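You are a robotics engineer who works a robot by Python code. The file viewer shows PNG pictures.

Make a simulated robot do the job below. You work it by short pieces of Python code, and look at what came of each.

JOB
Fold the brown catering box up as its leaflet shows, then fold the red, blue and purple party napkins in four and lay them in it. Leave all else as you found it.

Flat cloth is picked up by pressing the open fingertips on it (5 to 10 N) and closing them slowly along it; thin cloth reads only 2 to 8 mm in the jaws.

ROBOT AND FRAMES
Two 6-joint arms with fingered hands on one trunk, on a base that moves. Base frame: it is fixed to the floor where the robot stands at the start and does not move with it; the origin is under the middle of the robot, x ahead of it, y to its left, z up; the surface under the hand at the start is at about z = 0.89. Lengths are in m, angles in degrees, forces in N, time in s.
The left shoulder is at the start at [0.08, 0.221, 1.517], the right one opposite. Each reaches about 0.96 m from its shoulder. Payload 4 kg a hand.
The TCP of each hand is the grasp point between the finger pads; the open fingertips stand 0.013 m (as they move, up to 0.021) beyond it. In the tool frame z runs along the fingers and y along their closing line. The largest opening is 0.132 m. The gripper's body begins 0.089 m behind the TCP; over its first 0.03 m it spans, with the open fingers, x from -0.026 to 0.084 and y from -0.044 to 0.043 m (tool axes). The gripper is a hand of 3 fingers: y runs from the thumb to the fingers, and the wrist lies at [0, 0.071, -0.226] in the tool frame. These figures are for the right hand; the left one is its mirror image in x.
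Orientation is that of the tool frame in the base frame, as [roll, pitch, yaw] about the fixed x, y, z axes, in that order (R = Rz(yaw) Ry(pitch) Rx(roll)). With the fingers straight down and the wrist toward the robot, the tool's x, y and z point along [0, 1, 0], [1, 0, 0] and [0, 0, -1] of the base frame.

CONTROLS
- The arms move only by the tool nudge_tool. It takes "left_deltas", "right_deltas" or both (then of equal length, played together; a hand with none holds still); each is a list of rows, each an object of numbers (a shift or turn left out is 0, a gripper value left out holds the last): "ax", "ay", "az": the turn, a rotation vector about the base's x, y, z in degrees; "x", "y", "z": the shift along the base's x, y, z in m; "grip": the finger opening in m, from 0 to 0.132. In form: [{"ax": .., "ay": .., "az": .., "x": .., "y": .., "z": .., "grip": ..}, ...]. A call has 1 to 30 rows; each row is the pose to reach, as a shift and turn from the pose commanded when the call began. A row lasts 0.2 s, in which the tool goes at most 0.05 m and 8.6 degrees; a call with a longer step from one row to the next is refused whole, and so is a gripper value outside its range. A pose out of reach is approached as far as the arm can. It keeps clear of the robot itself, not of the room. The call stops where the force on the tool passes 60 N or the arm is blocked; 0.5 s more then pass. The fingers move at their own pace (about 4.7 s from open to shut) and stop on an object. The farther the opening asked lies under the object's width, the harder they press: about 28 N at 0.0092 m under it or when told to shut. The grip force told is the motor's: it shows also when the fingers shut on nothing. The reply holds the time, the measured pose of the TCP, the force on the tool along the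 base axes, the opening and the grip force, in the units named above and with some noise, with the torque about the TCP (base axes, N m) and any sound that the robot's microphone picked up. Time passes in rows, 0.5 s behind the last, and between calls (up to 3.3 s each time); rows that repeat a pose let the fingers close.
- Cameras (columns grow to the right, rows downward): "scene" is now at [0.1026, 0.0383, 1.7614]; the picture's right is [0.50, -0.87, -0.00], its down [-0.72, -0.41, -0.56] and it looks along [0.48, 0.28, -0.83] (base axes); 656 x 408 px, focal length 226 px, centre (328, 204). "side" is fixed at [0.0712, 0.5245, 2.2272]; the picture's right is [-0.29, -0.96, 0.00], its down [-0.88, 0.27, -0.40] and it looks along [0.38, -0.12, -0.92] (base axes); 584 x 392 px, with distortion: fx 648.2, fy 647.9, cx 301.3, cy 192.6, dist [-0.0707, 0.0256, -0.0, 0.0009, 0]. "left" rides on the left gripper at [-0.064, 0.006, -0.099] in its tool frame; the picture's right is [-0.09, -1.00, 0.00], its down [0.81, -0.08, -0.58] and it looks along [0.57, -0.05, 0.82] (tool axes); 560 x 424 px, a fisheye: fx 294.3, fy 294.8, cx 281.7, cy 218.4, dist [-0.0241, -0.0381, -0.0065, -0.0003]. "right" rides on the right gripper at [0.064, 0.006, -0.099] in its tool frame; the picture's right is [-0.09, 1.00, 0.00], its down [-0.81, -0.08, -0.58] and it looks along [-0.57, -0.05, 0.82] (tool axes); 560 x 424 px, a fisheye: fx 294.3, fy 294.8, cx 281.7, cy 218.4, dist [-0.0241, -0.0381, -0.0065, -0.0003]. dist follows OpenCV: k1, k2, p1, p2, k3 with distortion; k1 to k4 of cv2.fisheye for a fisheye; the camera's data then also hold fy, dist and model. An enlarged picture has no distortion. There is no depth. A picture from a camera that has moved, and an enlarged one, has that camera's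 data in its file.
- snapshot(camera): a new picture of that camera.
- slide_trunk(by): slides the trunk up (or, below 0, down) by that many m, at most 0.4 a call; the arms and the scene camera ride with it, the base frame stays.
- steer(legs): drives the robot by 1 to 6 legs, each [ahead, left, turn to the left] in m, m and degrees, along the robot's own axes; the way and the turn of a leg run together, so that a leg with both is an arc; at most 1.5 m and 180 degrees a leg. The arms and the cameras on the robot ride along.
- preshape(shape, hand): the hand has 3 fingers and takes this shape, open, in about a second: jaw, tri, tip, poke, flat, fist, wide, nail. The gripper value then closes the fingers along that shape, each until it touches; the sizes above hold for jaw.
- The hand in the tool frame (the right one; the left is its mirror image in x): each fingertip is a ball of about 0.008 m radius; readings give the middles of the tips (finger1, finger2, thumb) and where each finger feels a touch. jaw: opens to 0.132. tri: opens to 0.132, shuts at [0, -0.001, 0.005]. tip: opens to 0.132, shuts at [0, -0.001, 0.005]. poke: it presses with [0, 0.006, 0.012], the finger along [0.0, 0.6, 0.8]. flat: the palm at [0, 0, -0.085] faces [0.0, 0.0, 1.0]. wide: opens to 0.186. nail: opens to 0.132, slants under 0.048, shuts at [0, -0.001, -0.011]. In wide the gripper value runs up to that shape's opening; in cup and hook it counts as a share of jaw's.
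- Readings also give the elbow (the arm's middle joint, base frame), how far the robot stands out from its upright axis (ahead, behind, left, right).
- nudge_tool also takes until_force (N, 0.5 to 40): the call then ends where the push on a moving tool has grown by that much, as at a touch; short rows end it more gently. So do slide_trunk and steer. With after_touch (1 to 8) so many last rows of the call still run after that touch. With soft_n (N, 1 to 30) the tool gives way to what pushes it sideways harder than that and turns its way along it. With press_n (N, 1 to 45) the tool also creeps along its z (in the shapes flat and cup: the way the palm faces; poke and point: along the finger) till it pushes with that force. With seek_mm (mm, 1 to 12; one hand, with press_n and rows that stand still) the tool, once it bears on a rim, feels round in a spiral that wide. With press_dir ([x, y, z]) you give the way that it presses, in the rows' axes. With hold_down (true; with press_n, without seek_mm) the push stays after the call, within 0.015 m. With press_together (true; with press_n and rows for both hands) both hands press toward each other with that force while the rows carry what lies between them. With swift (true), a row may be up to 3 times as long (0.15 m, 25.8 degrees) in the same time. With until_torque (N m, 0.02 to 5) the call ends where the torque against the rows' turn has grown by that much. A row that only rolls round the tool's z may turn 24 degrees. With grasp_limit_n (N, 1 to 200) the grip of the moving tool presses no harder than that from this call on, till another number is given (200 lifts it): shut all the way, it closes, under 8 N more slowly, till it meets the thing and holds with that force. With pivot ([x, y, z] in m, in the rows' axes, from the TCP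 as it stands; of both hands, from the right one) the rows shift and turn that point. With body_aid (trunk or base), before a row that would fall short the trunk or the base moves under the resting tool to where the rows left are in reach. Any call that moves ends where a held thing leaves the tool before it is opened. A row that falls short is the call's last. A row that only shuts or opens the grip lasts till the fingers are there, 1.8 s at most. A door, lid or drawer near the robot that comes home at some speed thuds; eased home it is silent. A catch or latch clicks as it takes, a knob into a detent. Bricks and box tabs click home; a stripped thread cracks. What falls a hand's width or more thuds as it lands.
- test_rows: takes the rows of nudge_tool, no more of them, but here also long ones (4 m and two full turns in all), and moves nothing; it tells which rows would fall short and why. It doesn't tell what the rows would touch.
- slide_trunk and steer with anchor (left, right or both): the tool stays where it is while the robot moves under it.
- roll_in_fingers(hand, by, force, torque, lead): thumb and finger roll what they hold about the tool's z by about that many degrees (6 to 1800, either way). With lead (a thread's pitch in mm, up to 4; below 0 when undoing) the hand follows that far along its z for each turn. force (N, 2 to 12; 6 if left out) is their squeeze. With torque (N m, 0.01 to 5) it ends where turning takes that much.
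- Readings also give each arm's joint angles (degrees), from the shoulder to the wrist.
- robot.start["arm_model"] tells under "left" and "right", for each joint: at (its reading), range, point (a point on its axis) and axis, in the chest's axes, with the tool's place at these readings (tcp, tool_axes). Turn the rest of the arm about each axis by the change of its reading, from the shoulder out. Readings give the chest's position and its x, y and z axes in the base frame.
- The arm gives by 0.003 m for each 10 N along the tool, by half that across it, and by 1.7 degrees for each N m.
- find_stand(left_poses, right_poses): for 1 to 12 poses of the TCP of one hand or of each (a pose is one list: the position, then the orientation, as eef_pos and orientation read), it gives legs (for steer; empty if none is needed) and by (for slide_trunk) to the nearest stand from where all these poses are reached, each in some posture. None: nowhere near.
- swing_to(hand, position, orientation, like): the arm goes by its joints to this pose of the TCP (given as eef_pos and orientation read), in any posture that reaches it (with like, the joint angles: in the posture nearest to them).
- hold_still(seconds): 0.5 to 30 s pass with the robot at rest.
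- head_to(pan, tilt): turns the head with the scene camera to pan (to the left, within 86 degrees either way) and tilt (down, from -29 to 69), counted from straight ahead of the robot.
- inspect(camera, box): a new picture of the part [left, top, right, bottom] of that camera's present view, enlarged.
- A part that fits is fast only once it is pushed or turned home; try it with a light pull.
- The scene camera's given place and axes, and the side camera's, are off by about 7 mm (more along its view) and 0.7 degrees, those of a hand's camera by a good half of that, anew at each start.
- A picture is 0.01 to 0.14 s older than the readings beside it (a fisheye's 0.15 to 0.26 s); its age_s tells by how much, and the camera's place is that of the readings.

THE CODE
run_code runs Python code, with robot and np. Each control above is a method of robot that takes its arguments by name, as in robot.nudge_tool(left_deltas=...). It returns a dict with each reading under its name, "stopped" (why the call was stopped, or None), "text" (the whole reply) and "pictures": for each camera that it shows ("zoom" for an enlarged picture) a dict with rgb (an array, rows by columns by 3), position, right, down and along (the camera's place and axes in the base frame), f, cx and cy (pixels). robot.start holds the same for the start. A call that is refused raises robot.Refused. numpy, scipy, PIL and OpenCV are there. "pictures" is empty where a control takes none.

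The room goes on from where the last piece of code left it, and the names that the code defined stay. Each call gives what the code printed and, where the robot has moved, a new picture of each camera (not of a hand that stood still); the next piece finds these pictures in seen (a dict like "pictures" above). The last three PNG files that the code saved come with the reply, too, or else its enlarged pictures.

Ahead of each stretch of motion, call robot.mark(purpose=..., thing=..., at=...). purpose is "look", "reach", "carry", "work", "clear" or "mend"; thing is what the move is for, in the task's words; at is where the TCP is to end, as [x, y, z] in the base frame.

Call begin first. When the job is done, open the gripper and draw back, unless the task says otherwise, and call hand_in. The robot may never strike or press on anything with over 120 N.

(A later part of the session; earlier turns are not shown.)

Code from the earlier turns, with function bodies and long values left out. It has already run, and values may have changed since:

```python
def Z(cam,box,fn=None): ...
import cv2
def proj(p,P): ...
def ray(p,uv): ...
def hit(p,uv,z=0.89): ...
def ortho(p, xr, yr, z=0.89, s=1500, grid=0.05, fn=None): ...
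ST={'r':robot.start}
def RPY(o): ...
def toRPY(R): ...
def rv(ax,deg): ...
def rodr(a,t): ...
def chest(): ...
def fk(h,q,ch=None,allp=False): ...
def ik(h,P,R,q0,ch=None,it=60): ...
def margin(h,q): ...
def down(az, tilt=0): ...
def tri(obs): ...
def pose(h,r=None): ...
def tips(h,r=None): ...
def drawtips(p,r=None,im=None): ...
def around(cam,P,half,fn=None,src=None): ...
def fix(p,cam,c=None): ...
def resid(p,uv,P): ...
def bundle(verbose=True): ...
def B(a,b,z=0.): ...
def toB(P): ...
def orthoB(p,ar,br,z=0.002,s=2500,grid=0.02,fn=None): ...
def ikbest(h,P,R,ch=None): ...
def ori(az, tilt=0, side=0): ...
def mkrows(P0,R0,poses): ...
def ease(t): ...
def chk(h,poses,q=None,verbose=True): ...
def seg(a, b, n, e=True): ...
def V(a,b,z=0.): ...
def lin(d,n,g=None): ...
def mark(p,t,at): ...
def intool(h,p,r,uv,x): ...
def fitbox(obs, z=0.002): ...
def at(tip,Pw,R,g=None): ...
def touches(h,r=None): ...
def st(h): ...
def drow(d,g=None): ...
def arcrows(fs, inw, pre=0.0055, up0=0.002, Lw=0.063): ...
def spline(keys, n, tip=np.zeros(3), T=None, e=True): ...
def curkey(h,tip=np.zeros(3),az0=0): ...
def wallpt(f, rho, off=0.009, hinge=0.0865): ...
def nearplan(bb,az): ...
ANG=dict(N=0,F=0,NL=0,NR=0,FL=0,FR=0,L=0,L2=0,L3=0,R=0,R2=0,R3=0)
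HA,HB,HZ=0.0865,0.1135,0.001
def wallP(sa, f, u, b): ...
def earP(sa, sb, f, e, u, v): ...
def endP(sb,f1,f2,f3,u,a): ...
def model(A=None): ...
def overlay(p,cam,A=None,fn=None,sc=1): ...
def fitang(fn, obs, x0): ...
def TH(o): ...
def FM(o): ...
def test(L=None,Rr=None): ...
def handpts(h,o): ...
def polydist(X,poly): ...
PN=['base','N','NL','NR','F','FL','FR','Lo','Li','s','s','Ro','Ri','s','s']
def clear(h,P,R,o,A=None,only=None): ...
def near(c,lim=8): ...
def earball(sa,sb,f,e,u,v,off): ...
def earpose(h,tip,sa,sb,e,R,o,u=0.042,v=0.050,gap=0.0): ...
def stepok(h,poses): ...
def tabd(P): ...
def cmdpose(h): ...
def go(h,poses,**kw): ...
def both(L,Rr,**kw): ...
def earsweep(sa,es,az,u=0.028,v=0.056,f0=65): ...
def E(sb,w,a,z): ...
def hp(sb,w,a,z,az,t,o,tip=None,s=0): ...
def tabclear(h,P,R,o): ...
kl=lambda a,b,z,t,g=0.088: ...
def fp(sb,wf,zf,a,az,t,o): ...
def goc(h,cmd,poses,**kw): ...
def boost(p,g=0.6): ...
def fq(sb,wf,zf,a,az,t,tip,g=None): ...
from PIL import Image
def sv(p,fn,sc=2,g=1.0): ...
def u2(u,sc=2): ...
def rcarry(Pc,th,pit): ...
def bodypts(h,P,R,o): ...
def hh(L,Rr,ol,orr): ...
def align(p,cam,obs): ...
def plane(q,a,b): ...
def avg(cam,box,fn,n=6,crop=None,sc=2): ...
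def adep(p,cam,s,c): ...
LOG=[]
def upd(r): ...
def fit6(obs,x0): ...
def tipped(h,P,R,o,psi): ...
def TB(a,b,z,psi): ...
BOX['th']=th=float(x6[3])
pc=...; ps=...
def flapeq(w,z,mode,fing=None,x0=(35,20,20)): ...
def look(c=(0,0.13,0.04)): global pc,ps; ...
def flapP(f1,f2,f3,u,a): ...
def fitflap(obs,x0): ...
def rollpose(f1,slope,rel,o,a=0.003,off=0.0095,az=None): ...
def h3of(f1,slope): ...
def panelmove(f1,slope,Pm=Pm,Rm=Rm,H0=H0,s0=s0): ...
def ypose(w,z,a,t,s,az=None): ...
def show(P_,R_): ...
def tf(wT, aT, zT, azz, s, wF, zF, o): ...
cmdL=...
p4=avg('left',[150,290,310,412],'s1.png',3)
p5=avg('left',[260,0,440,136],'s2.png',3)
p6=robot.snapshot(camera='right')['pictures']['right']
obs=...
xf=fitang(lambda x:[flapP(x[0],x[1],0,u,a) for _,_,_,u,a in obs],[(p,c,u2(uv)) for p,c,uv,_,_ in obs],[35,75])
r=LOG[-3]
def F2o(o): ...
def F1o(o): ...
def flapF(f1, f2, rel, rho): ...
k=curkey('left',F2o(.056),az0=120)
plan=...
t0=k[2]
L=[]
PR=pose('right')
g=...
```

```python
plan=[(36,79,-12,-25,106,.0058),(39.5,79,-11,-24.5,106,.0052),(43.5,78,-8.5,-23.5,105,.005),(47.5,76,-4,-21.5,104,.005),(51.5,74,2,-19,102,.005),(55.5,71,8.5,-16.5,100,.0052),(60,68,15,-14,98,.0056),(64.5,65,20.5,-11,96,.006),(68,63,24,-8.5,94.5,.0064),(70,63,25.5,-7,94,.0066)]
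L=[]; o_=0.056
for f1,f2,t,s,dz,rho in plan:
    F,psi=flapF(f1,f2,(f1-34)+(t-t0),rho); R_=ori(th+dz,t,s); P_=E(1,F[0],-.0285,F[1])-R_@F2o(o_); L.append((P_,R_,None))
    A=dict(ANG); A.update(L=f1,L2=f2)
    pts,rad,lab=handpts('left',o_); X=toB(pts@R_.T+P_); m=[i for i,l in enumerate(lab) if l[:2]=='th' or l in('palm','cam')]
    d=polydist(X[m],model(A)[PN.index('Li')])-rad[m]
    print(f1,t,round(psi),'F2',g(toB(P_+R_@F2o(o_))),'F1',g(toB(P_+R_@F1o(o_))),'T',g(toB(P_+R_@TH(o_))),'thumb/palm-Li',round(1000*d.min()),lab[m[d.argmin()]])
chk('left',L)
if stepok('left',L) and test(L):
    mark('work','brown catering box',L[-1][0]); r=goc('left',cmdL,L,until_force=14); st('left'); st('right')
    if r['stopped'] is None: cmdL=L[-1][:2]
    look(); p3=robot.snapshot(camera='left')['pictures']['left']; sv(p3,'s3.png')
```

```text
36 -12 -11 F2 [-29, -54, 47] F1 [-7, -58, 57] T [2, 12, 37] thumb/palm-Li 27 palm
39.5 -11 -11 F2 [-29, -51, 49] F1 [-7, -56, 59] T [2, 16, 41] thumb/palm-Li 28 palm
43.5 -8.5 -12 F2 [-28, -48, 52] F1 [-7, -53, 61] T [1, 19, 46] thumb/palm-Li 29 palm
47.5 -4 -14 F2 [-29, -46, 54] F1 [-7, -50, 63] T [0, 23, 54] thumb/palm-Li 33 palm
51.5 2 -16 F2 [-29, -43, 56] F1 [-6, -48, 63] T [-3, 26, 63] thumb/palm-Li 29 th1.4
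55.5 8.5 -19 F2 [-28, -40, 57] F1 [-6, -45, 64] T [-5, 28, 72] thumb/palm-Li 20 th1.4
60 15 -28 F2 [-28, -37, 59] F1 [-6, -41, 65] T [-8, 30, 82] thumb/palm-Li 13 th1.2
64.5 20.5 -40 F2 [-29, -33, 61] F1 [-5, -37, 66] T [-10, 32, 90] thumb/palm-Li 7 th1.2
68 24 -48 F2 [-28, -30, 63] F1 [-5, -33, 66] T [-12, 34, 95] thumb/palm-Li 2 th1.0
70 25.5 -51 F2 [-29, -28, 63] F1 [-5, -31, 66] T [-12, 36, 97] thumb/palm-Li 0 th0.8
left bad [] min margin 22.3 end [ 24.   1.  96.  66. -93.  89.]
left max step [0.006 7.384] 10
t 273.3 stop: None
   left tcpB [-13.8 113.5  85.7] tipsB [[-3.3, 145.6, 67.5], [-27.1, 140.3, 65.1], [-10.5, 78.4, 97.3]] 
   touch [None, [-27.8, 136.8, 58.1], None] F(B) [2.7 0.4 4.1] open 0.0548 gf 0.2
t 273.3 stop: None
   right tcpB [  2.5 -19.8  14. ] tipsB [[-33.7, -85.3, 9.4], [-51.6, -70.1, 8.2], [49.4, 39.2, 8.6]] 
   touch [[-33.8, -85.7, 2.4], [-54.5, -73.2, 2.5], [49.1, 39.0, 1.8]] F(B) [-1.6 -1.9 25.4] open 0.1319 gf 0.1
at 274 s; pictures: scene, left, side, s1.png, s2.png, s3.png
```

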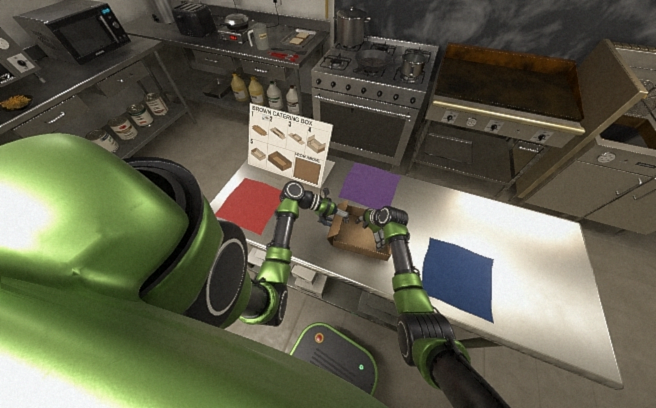

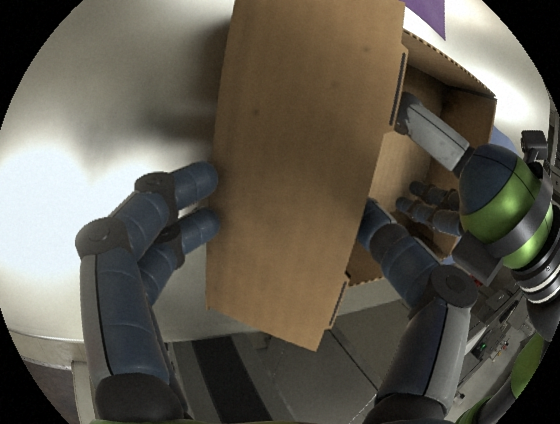

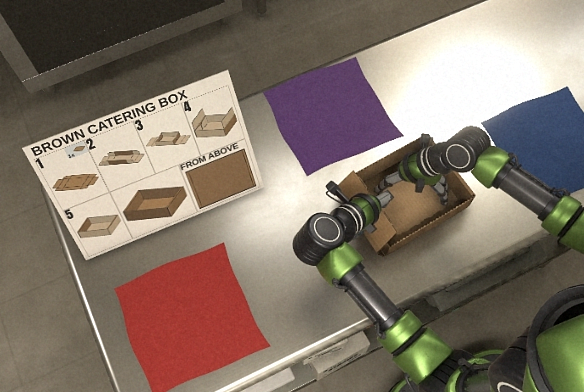

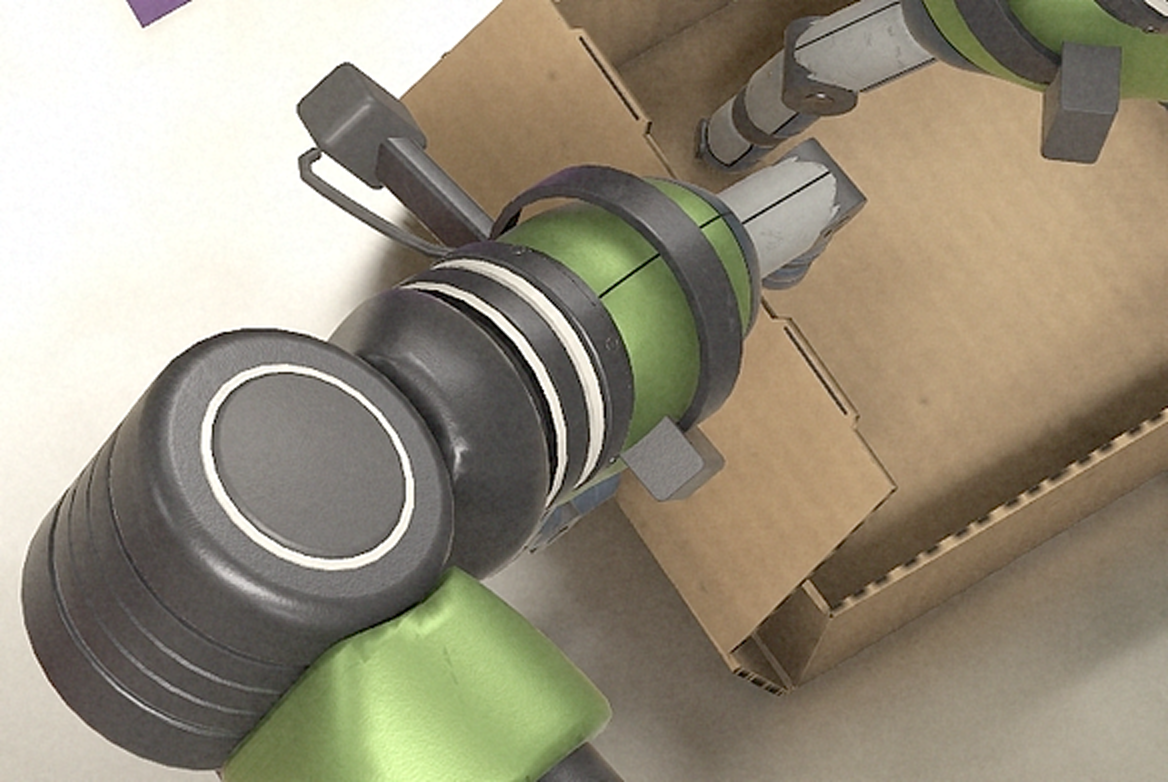

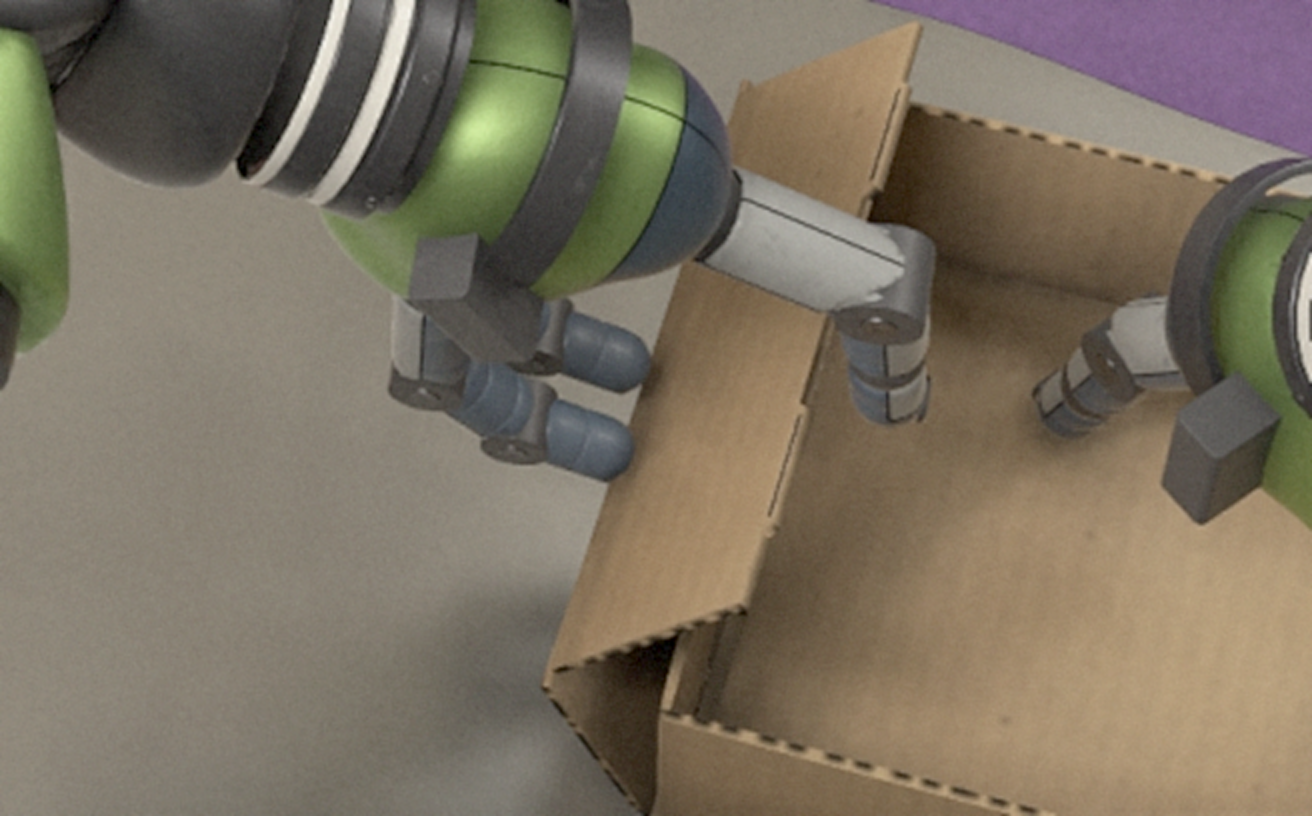

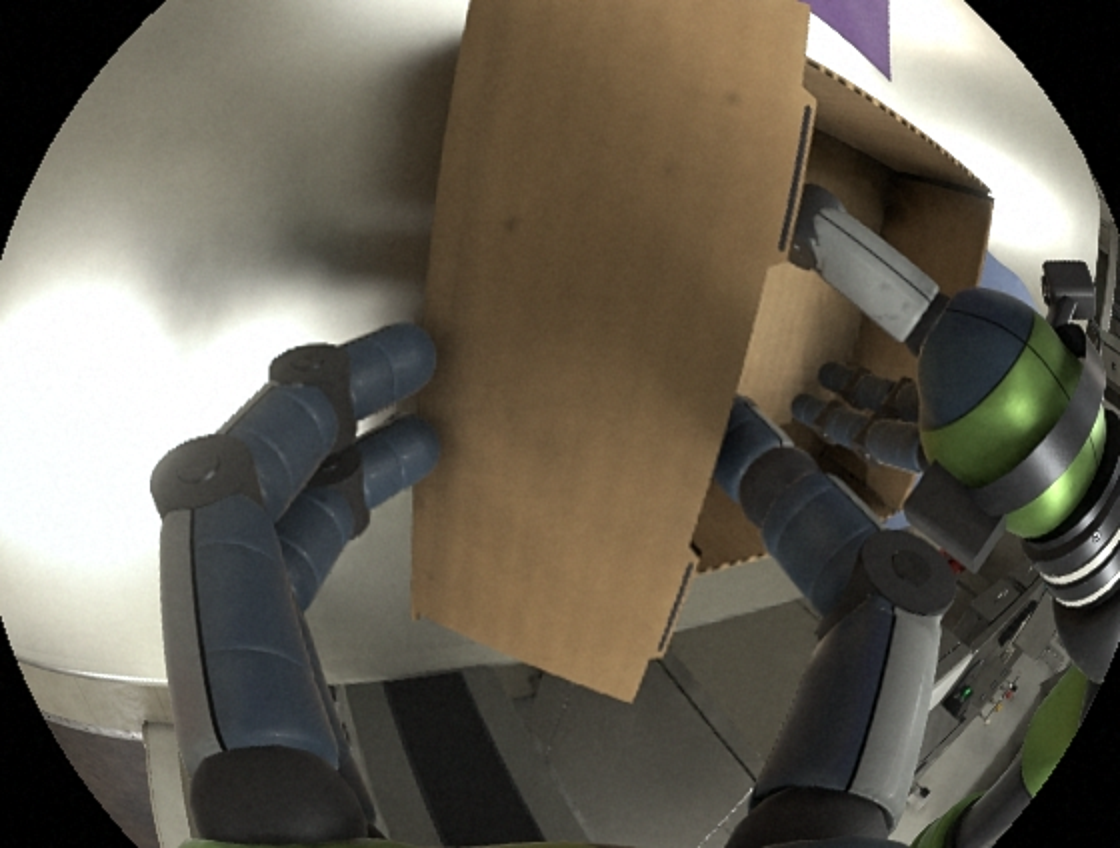

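```python
obs=[(ps,'side',(733,660),.064,-.0875),(ps,'side',(895,488),.1322,-.0807),(ps,'side',(447,52),.064,.0875),(pc,'scene',(545,686),.064,-.0875),(pc,'scene',(746,607),.1322,-.0807),(pc,'scene',(918,24),.1322,.0807),(pc,'scene',(742,84),.064,.0875),(p3,'left',(415,616),.064,-.0875),(p3,'left',(633,702),.1322,-.0807)]
xf=fitang(lambda x:[flapP(x[0],x[1],0,u,a) for _,_,_,u,a in obs],[(p,c,u2(uv)) for p,c,uv,_,_ in obs],[65,75])
print([g(flapP(*xf,0,u,0)) for u in (.064,.0696,.1322)],'slope',180-xf.sum())
print([g(t) for t in toB(tips('left'))],ST['r']['left_moment'])
r=robot.hold_still if False else None
p4=avg('left',[150,140,270,250],'s1.png',3)
p5=around('scene',B(-0.03,0.135,0.06),14,None); Image.fromarray(cv2.resize(boost(p5,0.7),None,fx=2,fy=2,interpolation=cv2.INTER_CUBIC)).save('s2.png')
```

```text
fit [71.5 54.5] res [ 5.1  2.4 24.4  5.1  2.1  2.6  4.1  4.2  4.9]
[[0, -20, 62], [0, -17, 66], [0, 20, 117]] slope 54.044032960808636
[[-3, -32, 67], [-27, -27, 65], [-11, 35, 97]] [0.41, 0.41, -0.2]
at 274 s; pictures: s1.png, s2.png
```

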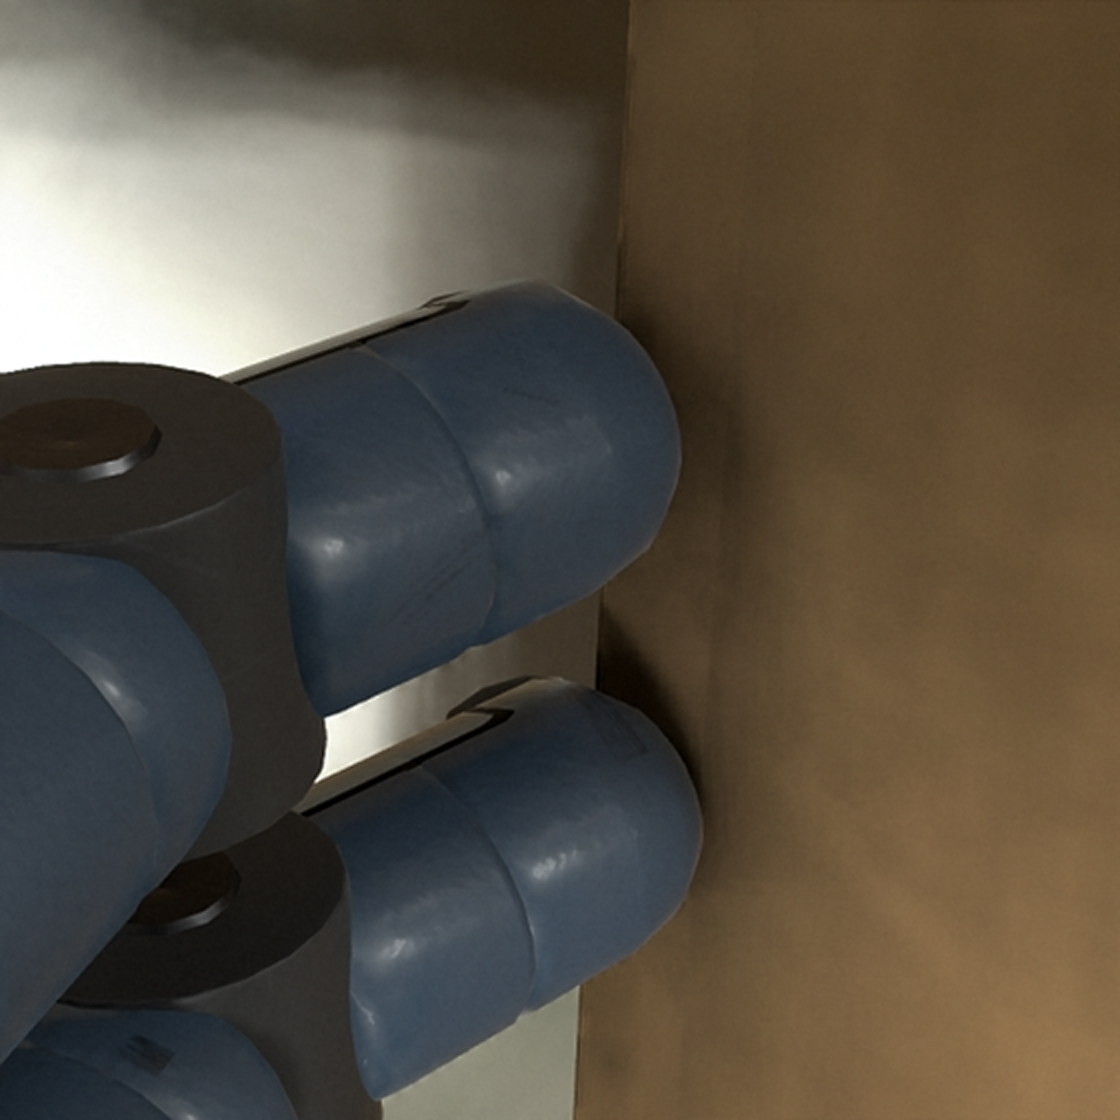

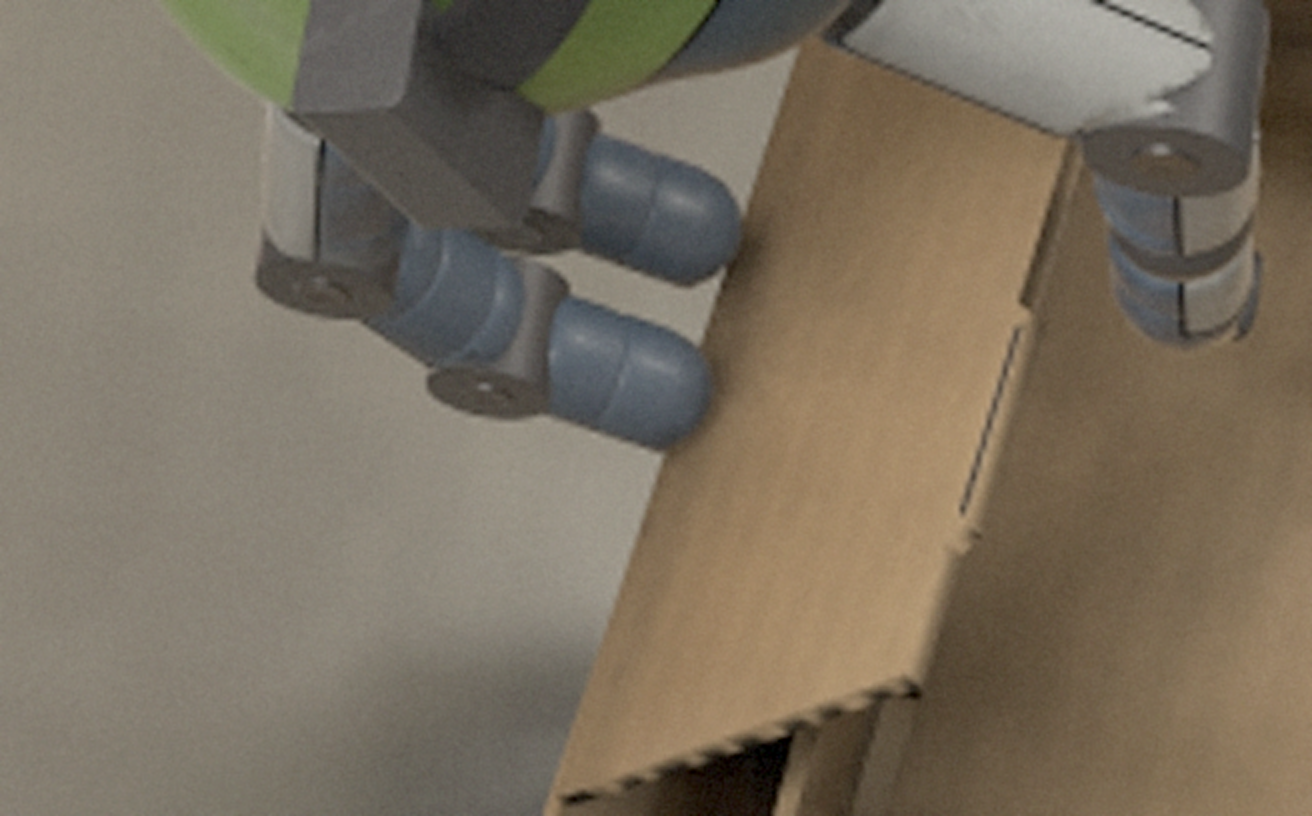

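```python
obs=[o_ for o_ in obs if o_[2]!=(447,52)]
xf=fitang(lambda x:[flapP(x[0],x[1],0,u,a) for _,_,_,u,a in obs],[(p,c,u2(uv)) for p,c,uv,_,_ in obs],[65,75])
print([g(flapP(*xf,0,u,0)) for u in (.064,.0696,.1322)],'slope',180-xf.sum())
print(ST['r']['left_fingertips'],ST['r']['left_touch'],curkey('left',az0=104)[1:],th)
```

```text
fit [67.2 62.5] res [2.3 0.1 1.2 0.4 0.1 0.3 1.4 0.7]
[[0, -25, 60], [0, -21, 64], [0, 19, 112]] slope 50.266838658340134
[[-0.0123, 0.036, 0.0048], [0.0121, 0.0338, 0.0054], [-0.0002, -0.0369, 0.0045]] [None, [0.014, 0.0336, 0.0131], None] (np.float64(108.4369718174293), np.float64(25.126027352740547), np.float64(-7.182746672534908), None) 14.323912453859986
at 274 s; pictures: none, as the robot has not moved
```

```python
def flapF2(f1,f2,rel,rho,s0):
    s=s0-0.008*np.radians(rel); psi=f2-90
    if s<0: psi+=np.degrees(s/0.0085); s=0
    psi=max(psi,-90)
    c=np.array([0.064,0])+s*np.array([np.cos(np.radians(f2)),np.sin(np.radians(f2))])+rho*np.array([np.cos(np.radians(psi)),np.sin(np.radians(psi))])
    r1=np.radians(f1); ex=np.array([-np.cos(r1),np.sin(r1)]); ey=np.array([np.sin(r1),np.cos(r1)])
    return np.array([0,HZ])+c[0]*ex+c[1]*ey,psi
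Fc=toB(cmdL[0]+cmdL[1]@F2o(.056)); print(g(Fc), flapF2(67.2,62.5,0,.0045,.0005))
plan=[(68.5,26.5,-6.2,93.6,.061,.0045),(70.5,28,-5.3,93.1,.066,.0045),(73,30.5,-4.3,92.5,.071,.0046),(76,34,-3.2,91.9,.076,.0048),(79,38,-2.2,91.3,.080,.0052),(82,41.5,-1.2,90.7,.080,.0057),(85,44,-.4,90.2,.080,.0063),(87,45.5,0,90,.080,.0068)]
L=[]
for f1,t,s,dz,o_,rho in plan:
    F,psi=flapF2(f1,62,(f1-67.2)+(t-25.5),rho,.0005); R_=ori(th+dz,t,s); P_=E(1,F[0],-.0285,F[1])-R_@F2o(o_); L.append((P_,R_,0.080))
    A=dict(ANG); A.update(L=f1,L2=62)
    pts,rad,lab=handpts('left',o_); X=toB(pts@R_.T+P_); m=[i for i,l in enumerate(lab) if l[:2]=='th' or l in('palm','cam')]
    d=polydist(X[m],model(A)[PN.index('Li')])-rad[m]
    print(f1,t,round(psi),'F2',g(toB(P_+R_@F2o(o_))),'F1',g(toB(P_+R_@F1o(o_))),'T',g(toB(P_+R_@TH(o_))),'thumb/palm-Li',round(1000*d.min()),lab[m[d.argmin()]],hh((P_,R_),PR,o_,.132)[0])
chk('left',L)
```

```text
[-29, -28, 63] (array([-0.0279,  0.0633]), -27.5)
68.5 26.5 -28 F2 [-28, -27, 64] F1 [-5, -29, 66] T [-12, 41, 100] thumb/palm-Li 8 th0.8 48.5
70.5 28 -30 F2 [-28, -25, 64] F1 [-5, -27, 66] T [-13, 47, 105] thumb/palm-Li 11 th0.6 43.1
73 30.5 -35 F2 [-29, -22, 65] F1 [-5, -24, 67] T [-13, 52, 111] thumb/palm-Li 13 th0.4 37.2
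76 34 -41 F2 [-29, -19, 66] F1 [-5, -21, 67] T [-14, 56, 119] thumb/palm-Li 15 th0.0 32.0
79 38 -48 F2 [-29, -17, 67] F1 [-5, -18, 67] T [-15, 58, 127] thumb/palm-Li 19 th0.0 29.6
82 41.5 -54 F2 [-28, -14, 67] F1 [-5, -15, 67] T [-16, 58, 132] thumb/palm-Li 22 th0.0 30.8
85 44 -59 F2 [-28, -11, 68] F1 [-5, -11, 68] T [-16, 58, 136] thumb/palm-Li 26 th0.0 31.3
87 45.5 -62 F2 [-28, -10, 68] F1 [-4, -10, 68] T [-17, 58, 138] thumb/palm-Li 29 th0.0 31.7
left bad [] min margin 11.9 end [  28.    8.   81.   85. -103.   87.]
at 274 s; pictures: none, as the robot has not moved
```

```python
L=L[:6]
for w,z,t in ((-.012,.066,43.5),(-.0105,.063,44.5),(-.0098,.059,45),(-.0095,.056,45)):
    R_=ori(th+90,t,0); L.append((E(1,w,-.0285,z)-R_@F2o(.08),R_,.08))
chk('left',L)
if stepok('left',L) and test(L):
    mark('work','brown catering box',L[-1][0]); r=goc('left',cmdL,L,until_force=14); st('left'); st('right')
    if r['stopped'] is None: cmdL=L[-1][:2]
    look(); p3=robot.snapshot(camera='left')['pictures']['left']; sv(p3,'s3.png')
```

```text
left bad [] min margin 12.2 end [  27.    8.   79.   84. -103.   85.]
left max step [0.005 4.25 ] 10
  EXTRA stopped in row 10 (left hand) the force on the tool changed by as much as was asked; the commanded pose now lies on the row's line, as far along as the tool got
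t 276.8 stop: stopped in row 10 (left hand): the force on the tool changed by as much as was asked; the commanded pose now lies on the row's line, as far along as the tool got
   left tcpB [-15.1  94.7 105.6] tipsB [[-2.9, 122.5, 71.3], [-26.8, 124.4, 67.5], [-15.4, 56.8, 136.9]] 
   touch [[-6.6, 117.0, 64.6], None, None] F(B) [-0.3  0.4 17.2] open 0.0783 gf 0.2
t 276.8 stop: stopped in row 10 (left hand): the force on the tool changed by as much as was asked; the commanded pose now lies on the row's line, as far along as the tool got
   right tcpB [  2.2 -20.2  13.5] tipsB [[-33.6, -85.1, 8.8], [-52.5, -70.0, 9.3], [48.4, 38.9, 9.5]] 
   touch [[-34.7, -85.3, 2.5], [-54.8, -73.2, 2.5], [49.3, 40.4, 2.0]] F(B) [ 0.6 -1.4 21.4] open 0.1314 gf 0.0
at 278 s; pictures: scene, left, side, s1.png, s2.png, s3.png
```

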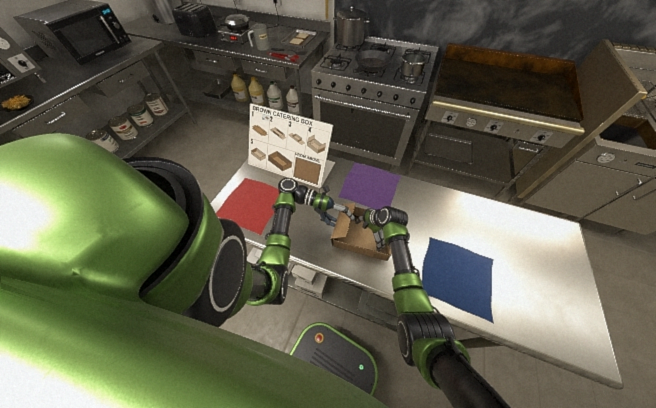

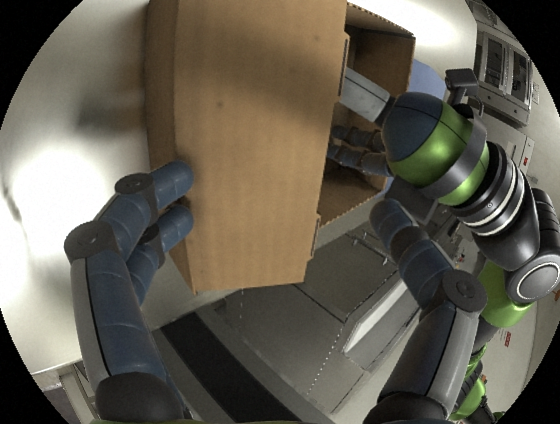

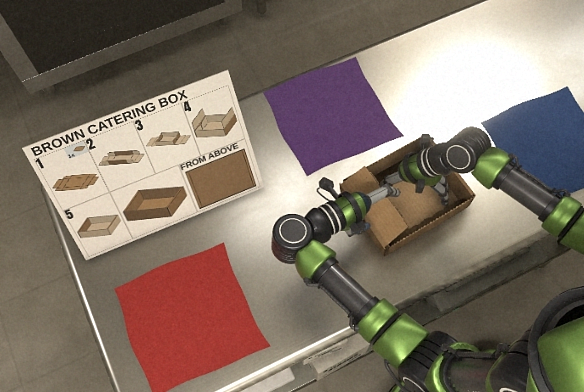

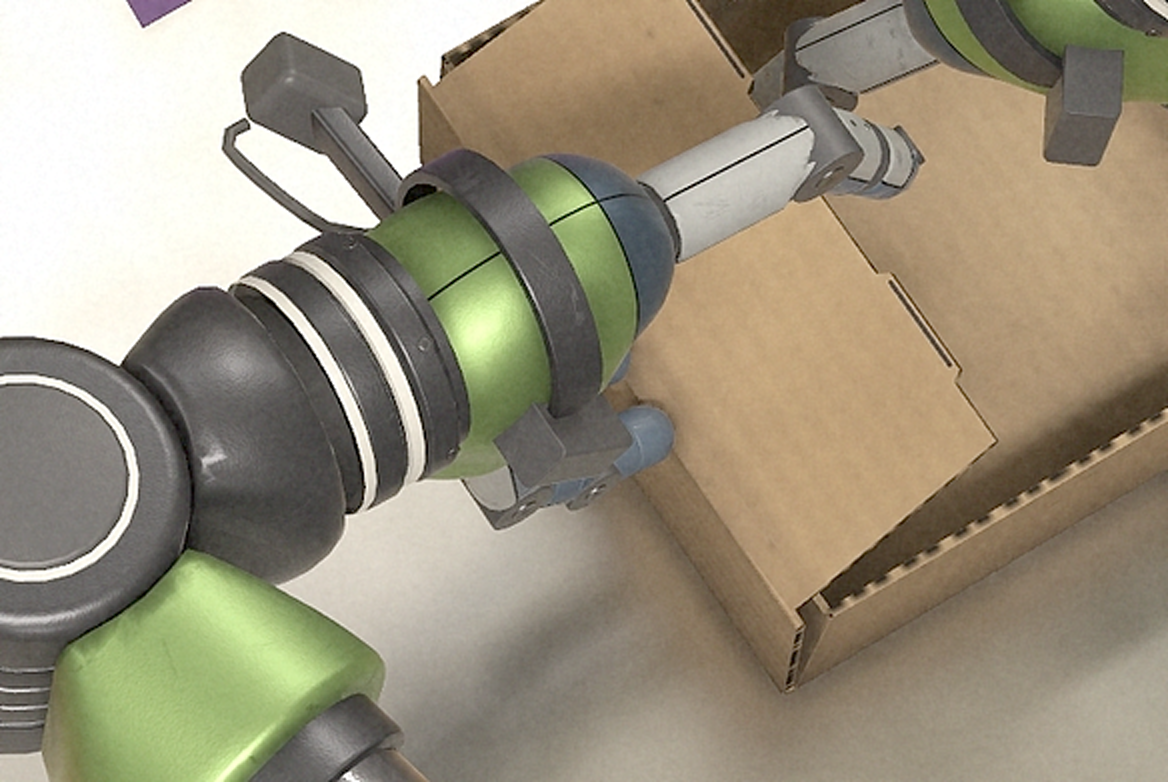

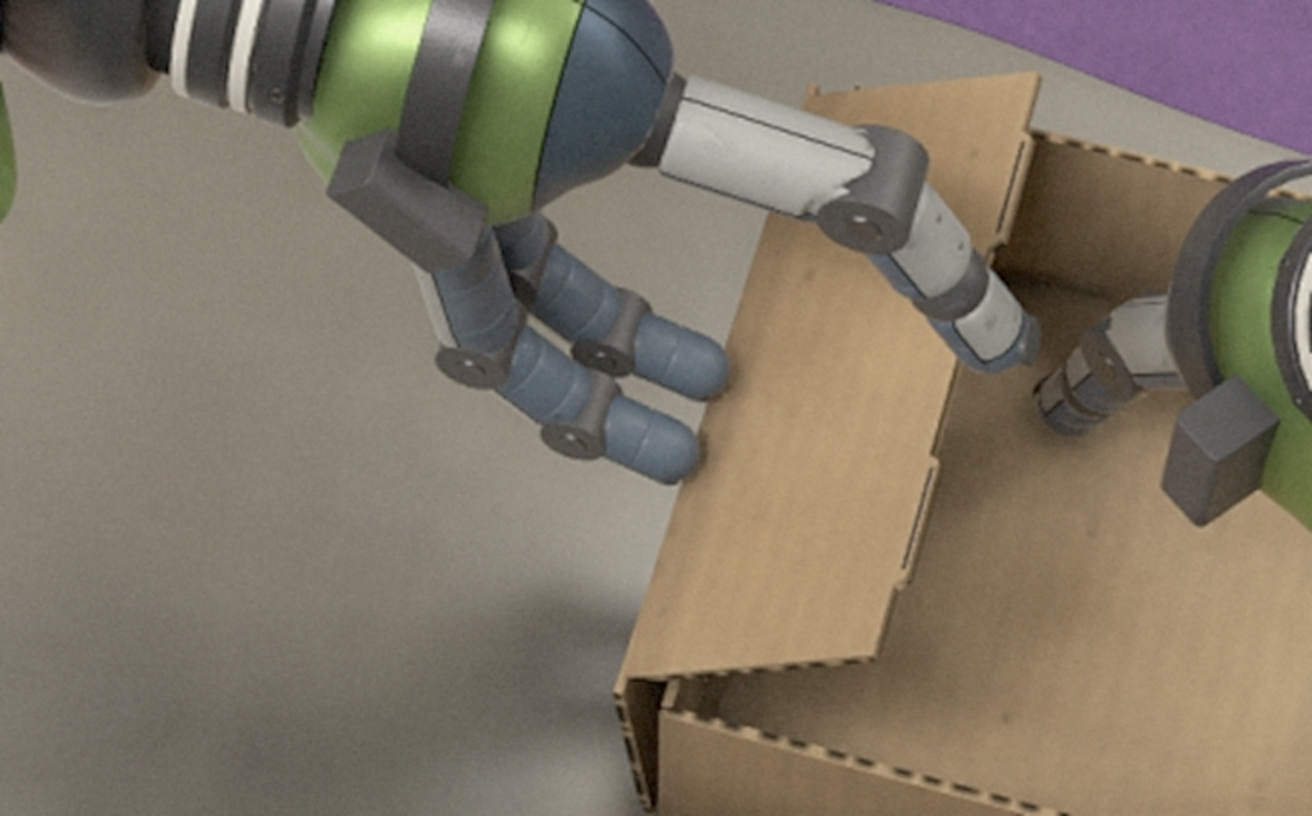

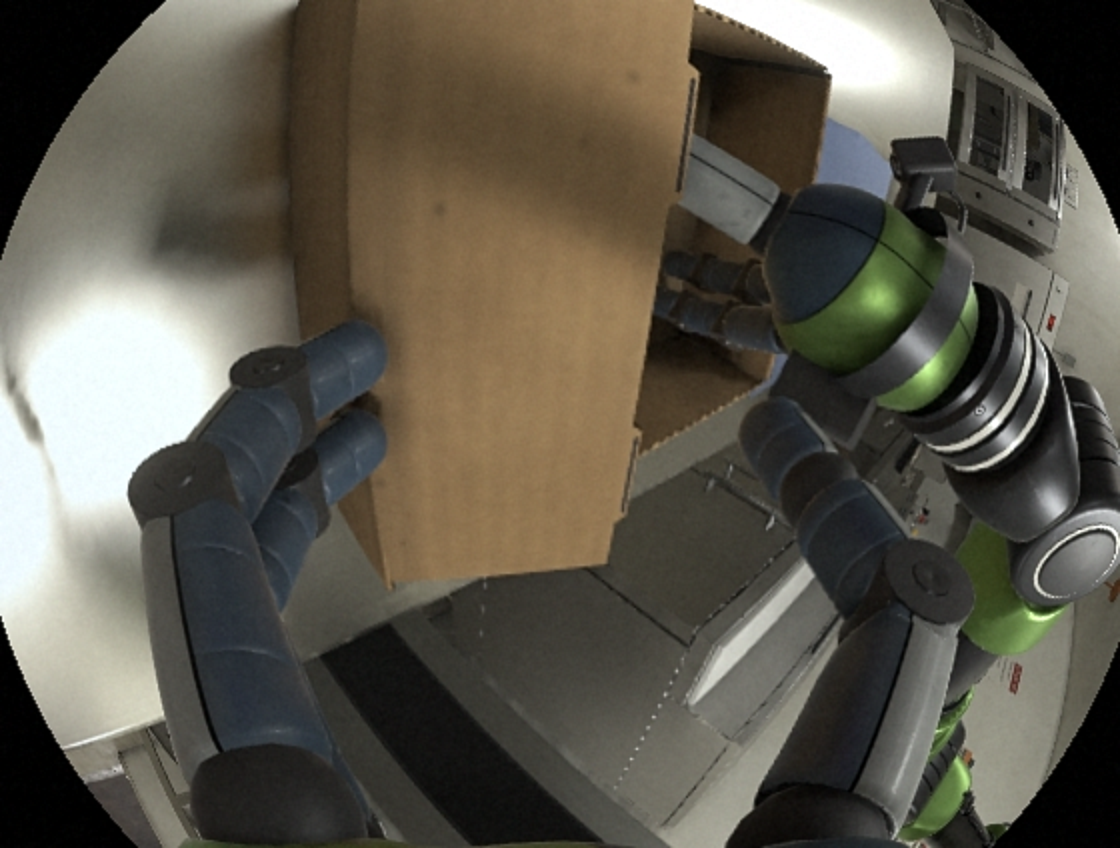

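```python
obs=[(ps,'side',(800,628),.064,-.0875),(ps,'side',(996,441),.1322,-.0807),(ps,'side',(421,78),.064,.0875),(pc,'scene',(618,692),.064,-.0875),(pc,'scene',(877,656),.1322,-.0807),(pc,'scene',(1038,73),.1322,.0807),(pc,'scene',(811,89),.064,.0875),(p3,'left',(389,586),.064,-.0875),(p3,'left',(607,563),.1322,-.0807)]
xf=fitang(lambda x:[flapP(x[0],x[1],0,u,a) for _,_,_,u,a in obs],[(p,c,u2(uv)) for p,c,uv,_,_ in obs],[82,65])
print([g(flapP(*xf,0,u,0)) for u in (.064,.0696,.1322)],'slope',180-xf.sum())
PR=pose('right')
def sweep(PR,o_):
    pts,rad,lab=handpts('right',o_); X=toB(pts@PR[1].T+PR[0]); out=[]
    for sg in (30,20,10,0,-10,-20,-30,-45):
        f2=90-max(sg,-20); f3=max(0,-20-sg)
        poly=[flapP(90,f2,f3,u,a) for u,a in ((.07,.084),(.1355,.0807),(.1355,-.0807),(.07,-.084))]
        d=polydist(X,poly)-rad; out.append((sg,round(1000*d.min()),lab[d.argmin()]))
    return out
print(sweep(PR,.132))
for o_ in (.12,.11,.10,.09):
    print(o_,sweep(PR,o_)); print('   fingers fixed',sweep((PR[0]+PR[1][:,1]*(.132-o_)/2,PR[1]),o_))
print(curkey('right',az0=-110)[1:])
```

```text
fit [83.5 62.4] res [0.6 1.3 1.7 1.6 1.2 0.1 0.5 1.3 1.1]
[[0, -7, 65], [0, -3, 68], [0, 49, 103]] slope 34.16847816801527
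[(30, 28, 'th2.6'), (20, 19, 'th2.4'), (10, 11, 'th2.2'), (0, 6, 'th2.0'), (-10, 4, 'th1.6'), (-20, 5, 'th1.4'), (-30, 7, 'th1.0'), (-45, 15, 'th0.2')]
0.12 [(30, 29, 'th2.6'), (20, 19, 'th2.4'), (10, 12, 'th2.2'), (0, 6, 'th2.0'), (-10, 6, 'th1.6'), (-20, 7, 'th1.4'), (-30, 10, 'th1.0'), (-45, 19, 'th0.2')]
   fingers fixed [(30, 33, 'th2.6'), (20, 24, 'th2.4'), (10, 16, 'th2.2'), (0, 11, 'th2.0'), (-10, 10, 'th1.6'), (-20, 12, 'th1.2'), (-30, 15, 'th1.0'), (-45, 24, 'th0.2')]
0.11 [(30, 29, 'th2.6'), (20, 20, 'th2.4'), (10, 12, 'th2.2'), (0, 7, 'th2.0'), (-10, 7, 'th1.6'), (-20, 9, 'th1.4'), (-30, 13, 'th1.0'), (-45, 23, 'th0.4')]
   fingers fixed [(30, 37, 'th2.4'), (20, 28, 'th2.4'), (10, 20, 'th2.0'), (0, 15, 'th2.0'), (-10, 15, 'th1.6'), (-20, 18, 'th1.4'), (-30, 21, 'th1.0'), (-45, 31, 'th0.4')]
0.1 [(30, 29, 'th2.6'), (20, 20, 'th2.4'), (10, 13, 'th2.2'), (0, 7, 'th2.0'), (-10, 8, 'th1.8'), (-20, 11, 'th1.4'), (-30, 15, 'th1.0'), (-45, 26, 'th0.6')]
   fingers fixed [(30, 41, 'th2.4'), (20, 32, 'th2.2'), (10, 24, 'th2.0'), (0, 20, 'th2.0'), (-10, 21, 'th1.8'), (-20, 23, 'th1.4'), (-30, 28, 'th1.0'), (-45, 39, 'th0.6')]
0.09 [(30, 29, 'th2.6'), (20, 20, 'th2.4'), (10, 13, 'th2.2'), (0, 8, 'th2.0'), (-10, 9, 'th1.8'), (-20, 13, 'th1.4'), (-30, 18, 'th1.2'), (-45, 29, 'th0.6')]
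   fingers fixed [(30, 45, 'th2.4'), (20, 36, 'th2.2'), (10, 28, 'th2.0'), (0, 24, 'th2.0'), (-10, 25, 'th1.8'), (-20, 29, 'th1.4'), (-30, 34, 'th1.2'), (-45, 46, 'th0.8')]
(np.float64(-113.70104720499438), np.float64(-0.29999817228064835), np.float64(0.200002741565825), None)
at 278 s; pictures: none, as the robot has not moved
```

```python
print(ST['r']['left_fingertips'],curkey('left',az0=104)[1:],ST['r']['left_ft_force'])
planA=[(-.0085,.061,45,.0725),(-.0065,.064,44.5,.067),(-.0045,.065,44,.0615),(-.0025,.0655,43,.056),(-.001,.066,41.5,.0505),(0.0,.0665,37,.045),(.001,.067,30,.0395),(.002,.0675,22,.034),(.003,.068,14,.0285),(.004,.0685,6,.026),(.0045,.069,-1,.026),(.005,.0695,-5,.026)]
L=[]
for w,z,t,o_ in planA:
    P_,R_,_=fp(1,w,z,-.015,th+90,t,o_); L.append((P_,R_,.026))
    print(g(toB(P_+R_@TH(o_))),hh((P_,R_),PR,o_,.132))
chk('left',L); stepok('left',L); print(test(L))
print(g(toB(pose('left')[0]+pose('left')[1]@FM(.08))))
```

```text
[[-0.012, 0.0439, 0.0053], [0.012, 0.0478, 0.0066], [0.0, -0.049, 0.0039]] (np.float64(103.9154839909609), np.float64(44.097885874075985), np.float64(-0.6962397602349034), None) [-0.4, 0.3, 17.2]
[-15, 54, 125] (np.float64(34.3), 'th0.0', 'palm')
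[-15, 53, 123] (np.float64(35.7), 'th0.0', 'palm')
[-15, 51, 120] (np.float64(37.3), 'th0.0', 'palm')
[-15, 50, 116] (np.float64(38.9), 'th0.0', 'palm')
[-15, 49, 111] (np.float64(41.0), 'th0.0', 'palm')
[-15, 49, 104] (np.float64(42.3), 'th0.4', 'palm')
[-15, 49, 96] (np.float64(40.3), 'th1.2', 'palm')
[-15, 49, 87] (np.float64(35.1), 'th1.8', 'palm')
[-15, 47, 80] (np.float64(28.1), 'th2.0', 'palm')
[-15, 46, 74] (np.float64(21.0), 'th2.0', 'palm')
[-15, 47, 69] (np.float64(15.7), 'th2.0', 'palm')
[-15, 48, 67] (np.float64(13.3), 'th2.2', 'palm')
left bad [] min margin 12.1 end [  5.   7.  96.  35. -96. 105.]
left max step [0.01 8.  ] 12
True
[-15, -12, 69]
at 278 s; pictures: scene, side
```

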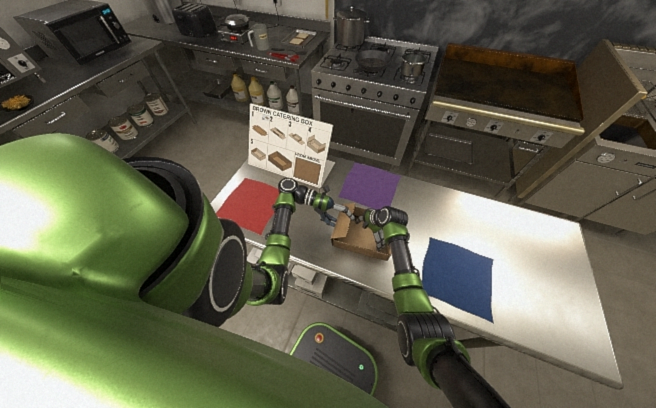

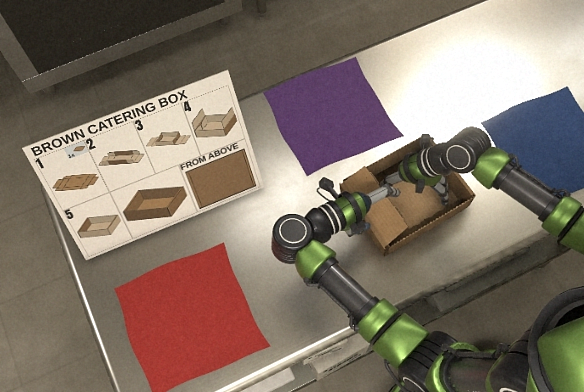

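```python
R_=ori(th+90,45,0); cmdL=(E(1,-.0098,-.0285,.059)-R_@F2o(.08),R_)
L=[fp(1,w,z,-.0155,th+90,t,o_) for w,z,t,o_ in planA[:-1]]
L[-2]=(L[-2][0],L[-2][1],.025); L[-1]=(L[-1][0],L[-1][1],.025)
mark('work','brown catering box',L[-1][0]); r=goc('left',cmdL,L,until_force=10); st('left'); st('right')
if r['stopped'] is None: cmdL=L[-1][:2]
look(); p3=robot.snapshot(camera='left')['pictures']['left']; sv(p3,'s3.png')
```

```text
EXTRA stopped in row 11 (left hand) the held thing left the tool; the commanded pose is now the measured one
t 281.8 stop: stopped in row 11 (left hand): the held thing left the tool; the commanded pose is now the measured one
   left tcpB [-14.9  88.9  77.2] tipsB [[-2.5, 113.8, 73.3], [-26.7, 113.8, 75.0], [-14.7, 72.8, 76.0]] 
   touch [[-5.2, 113.5, 64.6], [-28.9, 113.3, 64.2], [-15.2, 72.4, 65.9]] F(B) [0.1 3.1 2.9] open 0.0325 gf 13.3
  >> stopped in row 11 (left hand): the held thing left the tool; the commanded pose is now the measured one
t 281.8 stop: stopped in row 11 (left hand): the held thing left the tool; the commanded pose is now the measured one
   right tcpB [  2.8 -19.5  13.1] tipsB [[-33.7, -85.1, 9.0], [-52.1, -69.8, 8.7], [48.6, 39.4, 8.5]] 
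   touch [[-34.2, -84.9, 2.4], [-55.1, -72.9, 3.5], [49.2, 39.2, 2.3]] F(B) [-0.5 -1.7 24.3] open 0.1305 gf 0.0
  >> stopped in row 11 (left hand): the held thing left the tool; the commanded pose is now the measured one
at 282 s; pictures: scene, left, side, s1.png, s2.png, s3.png
```

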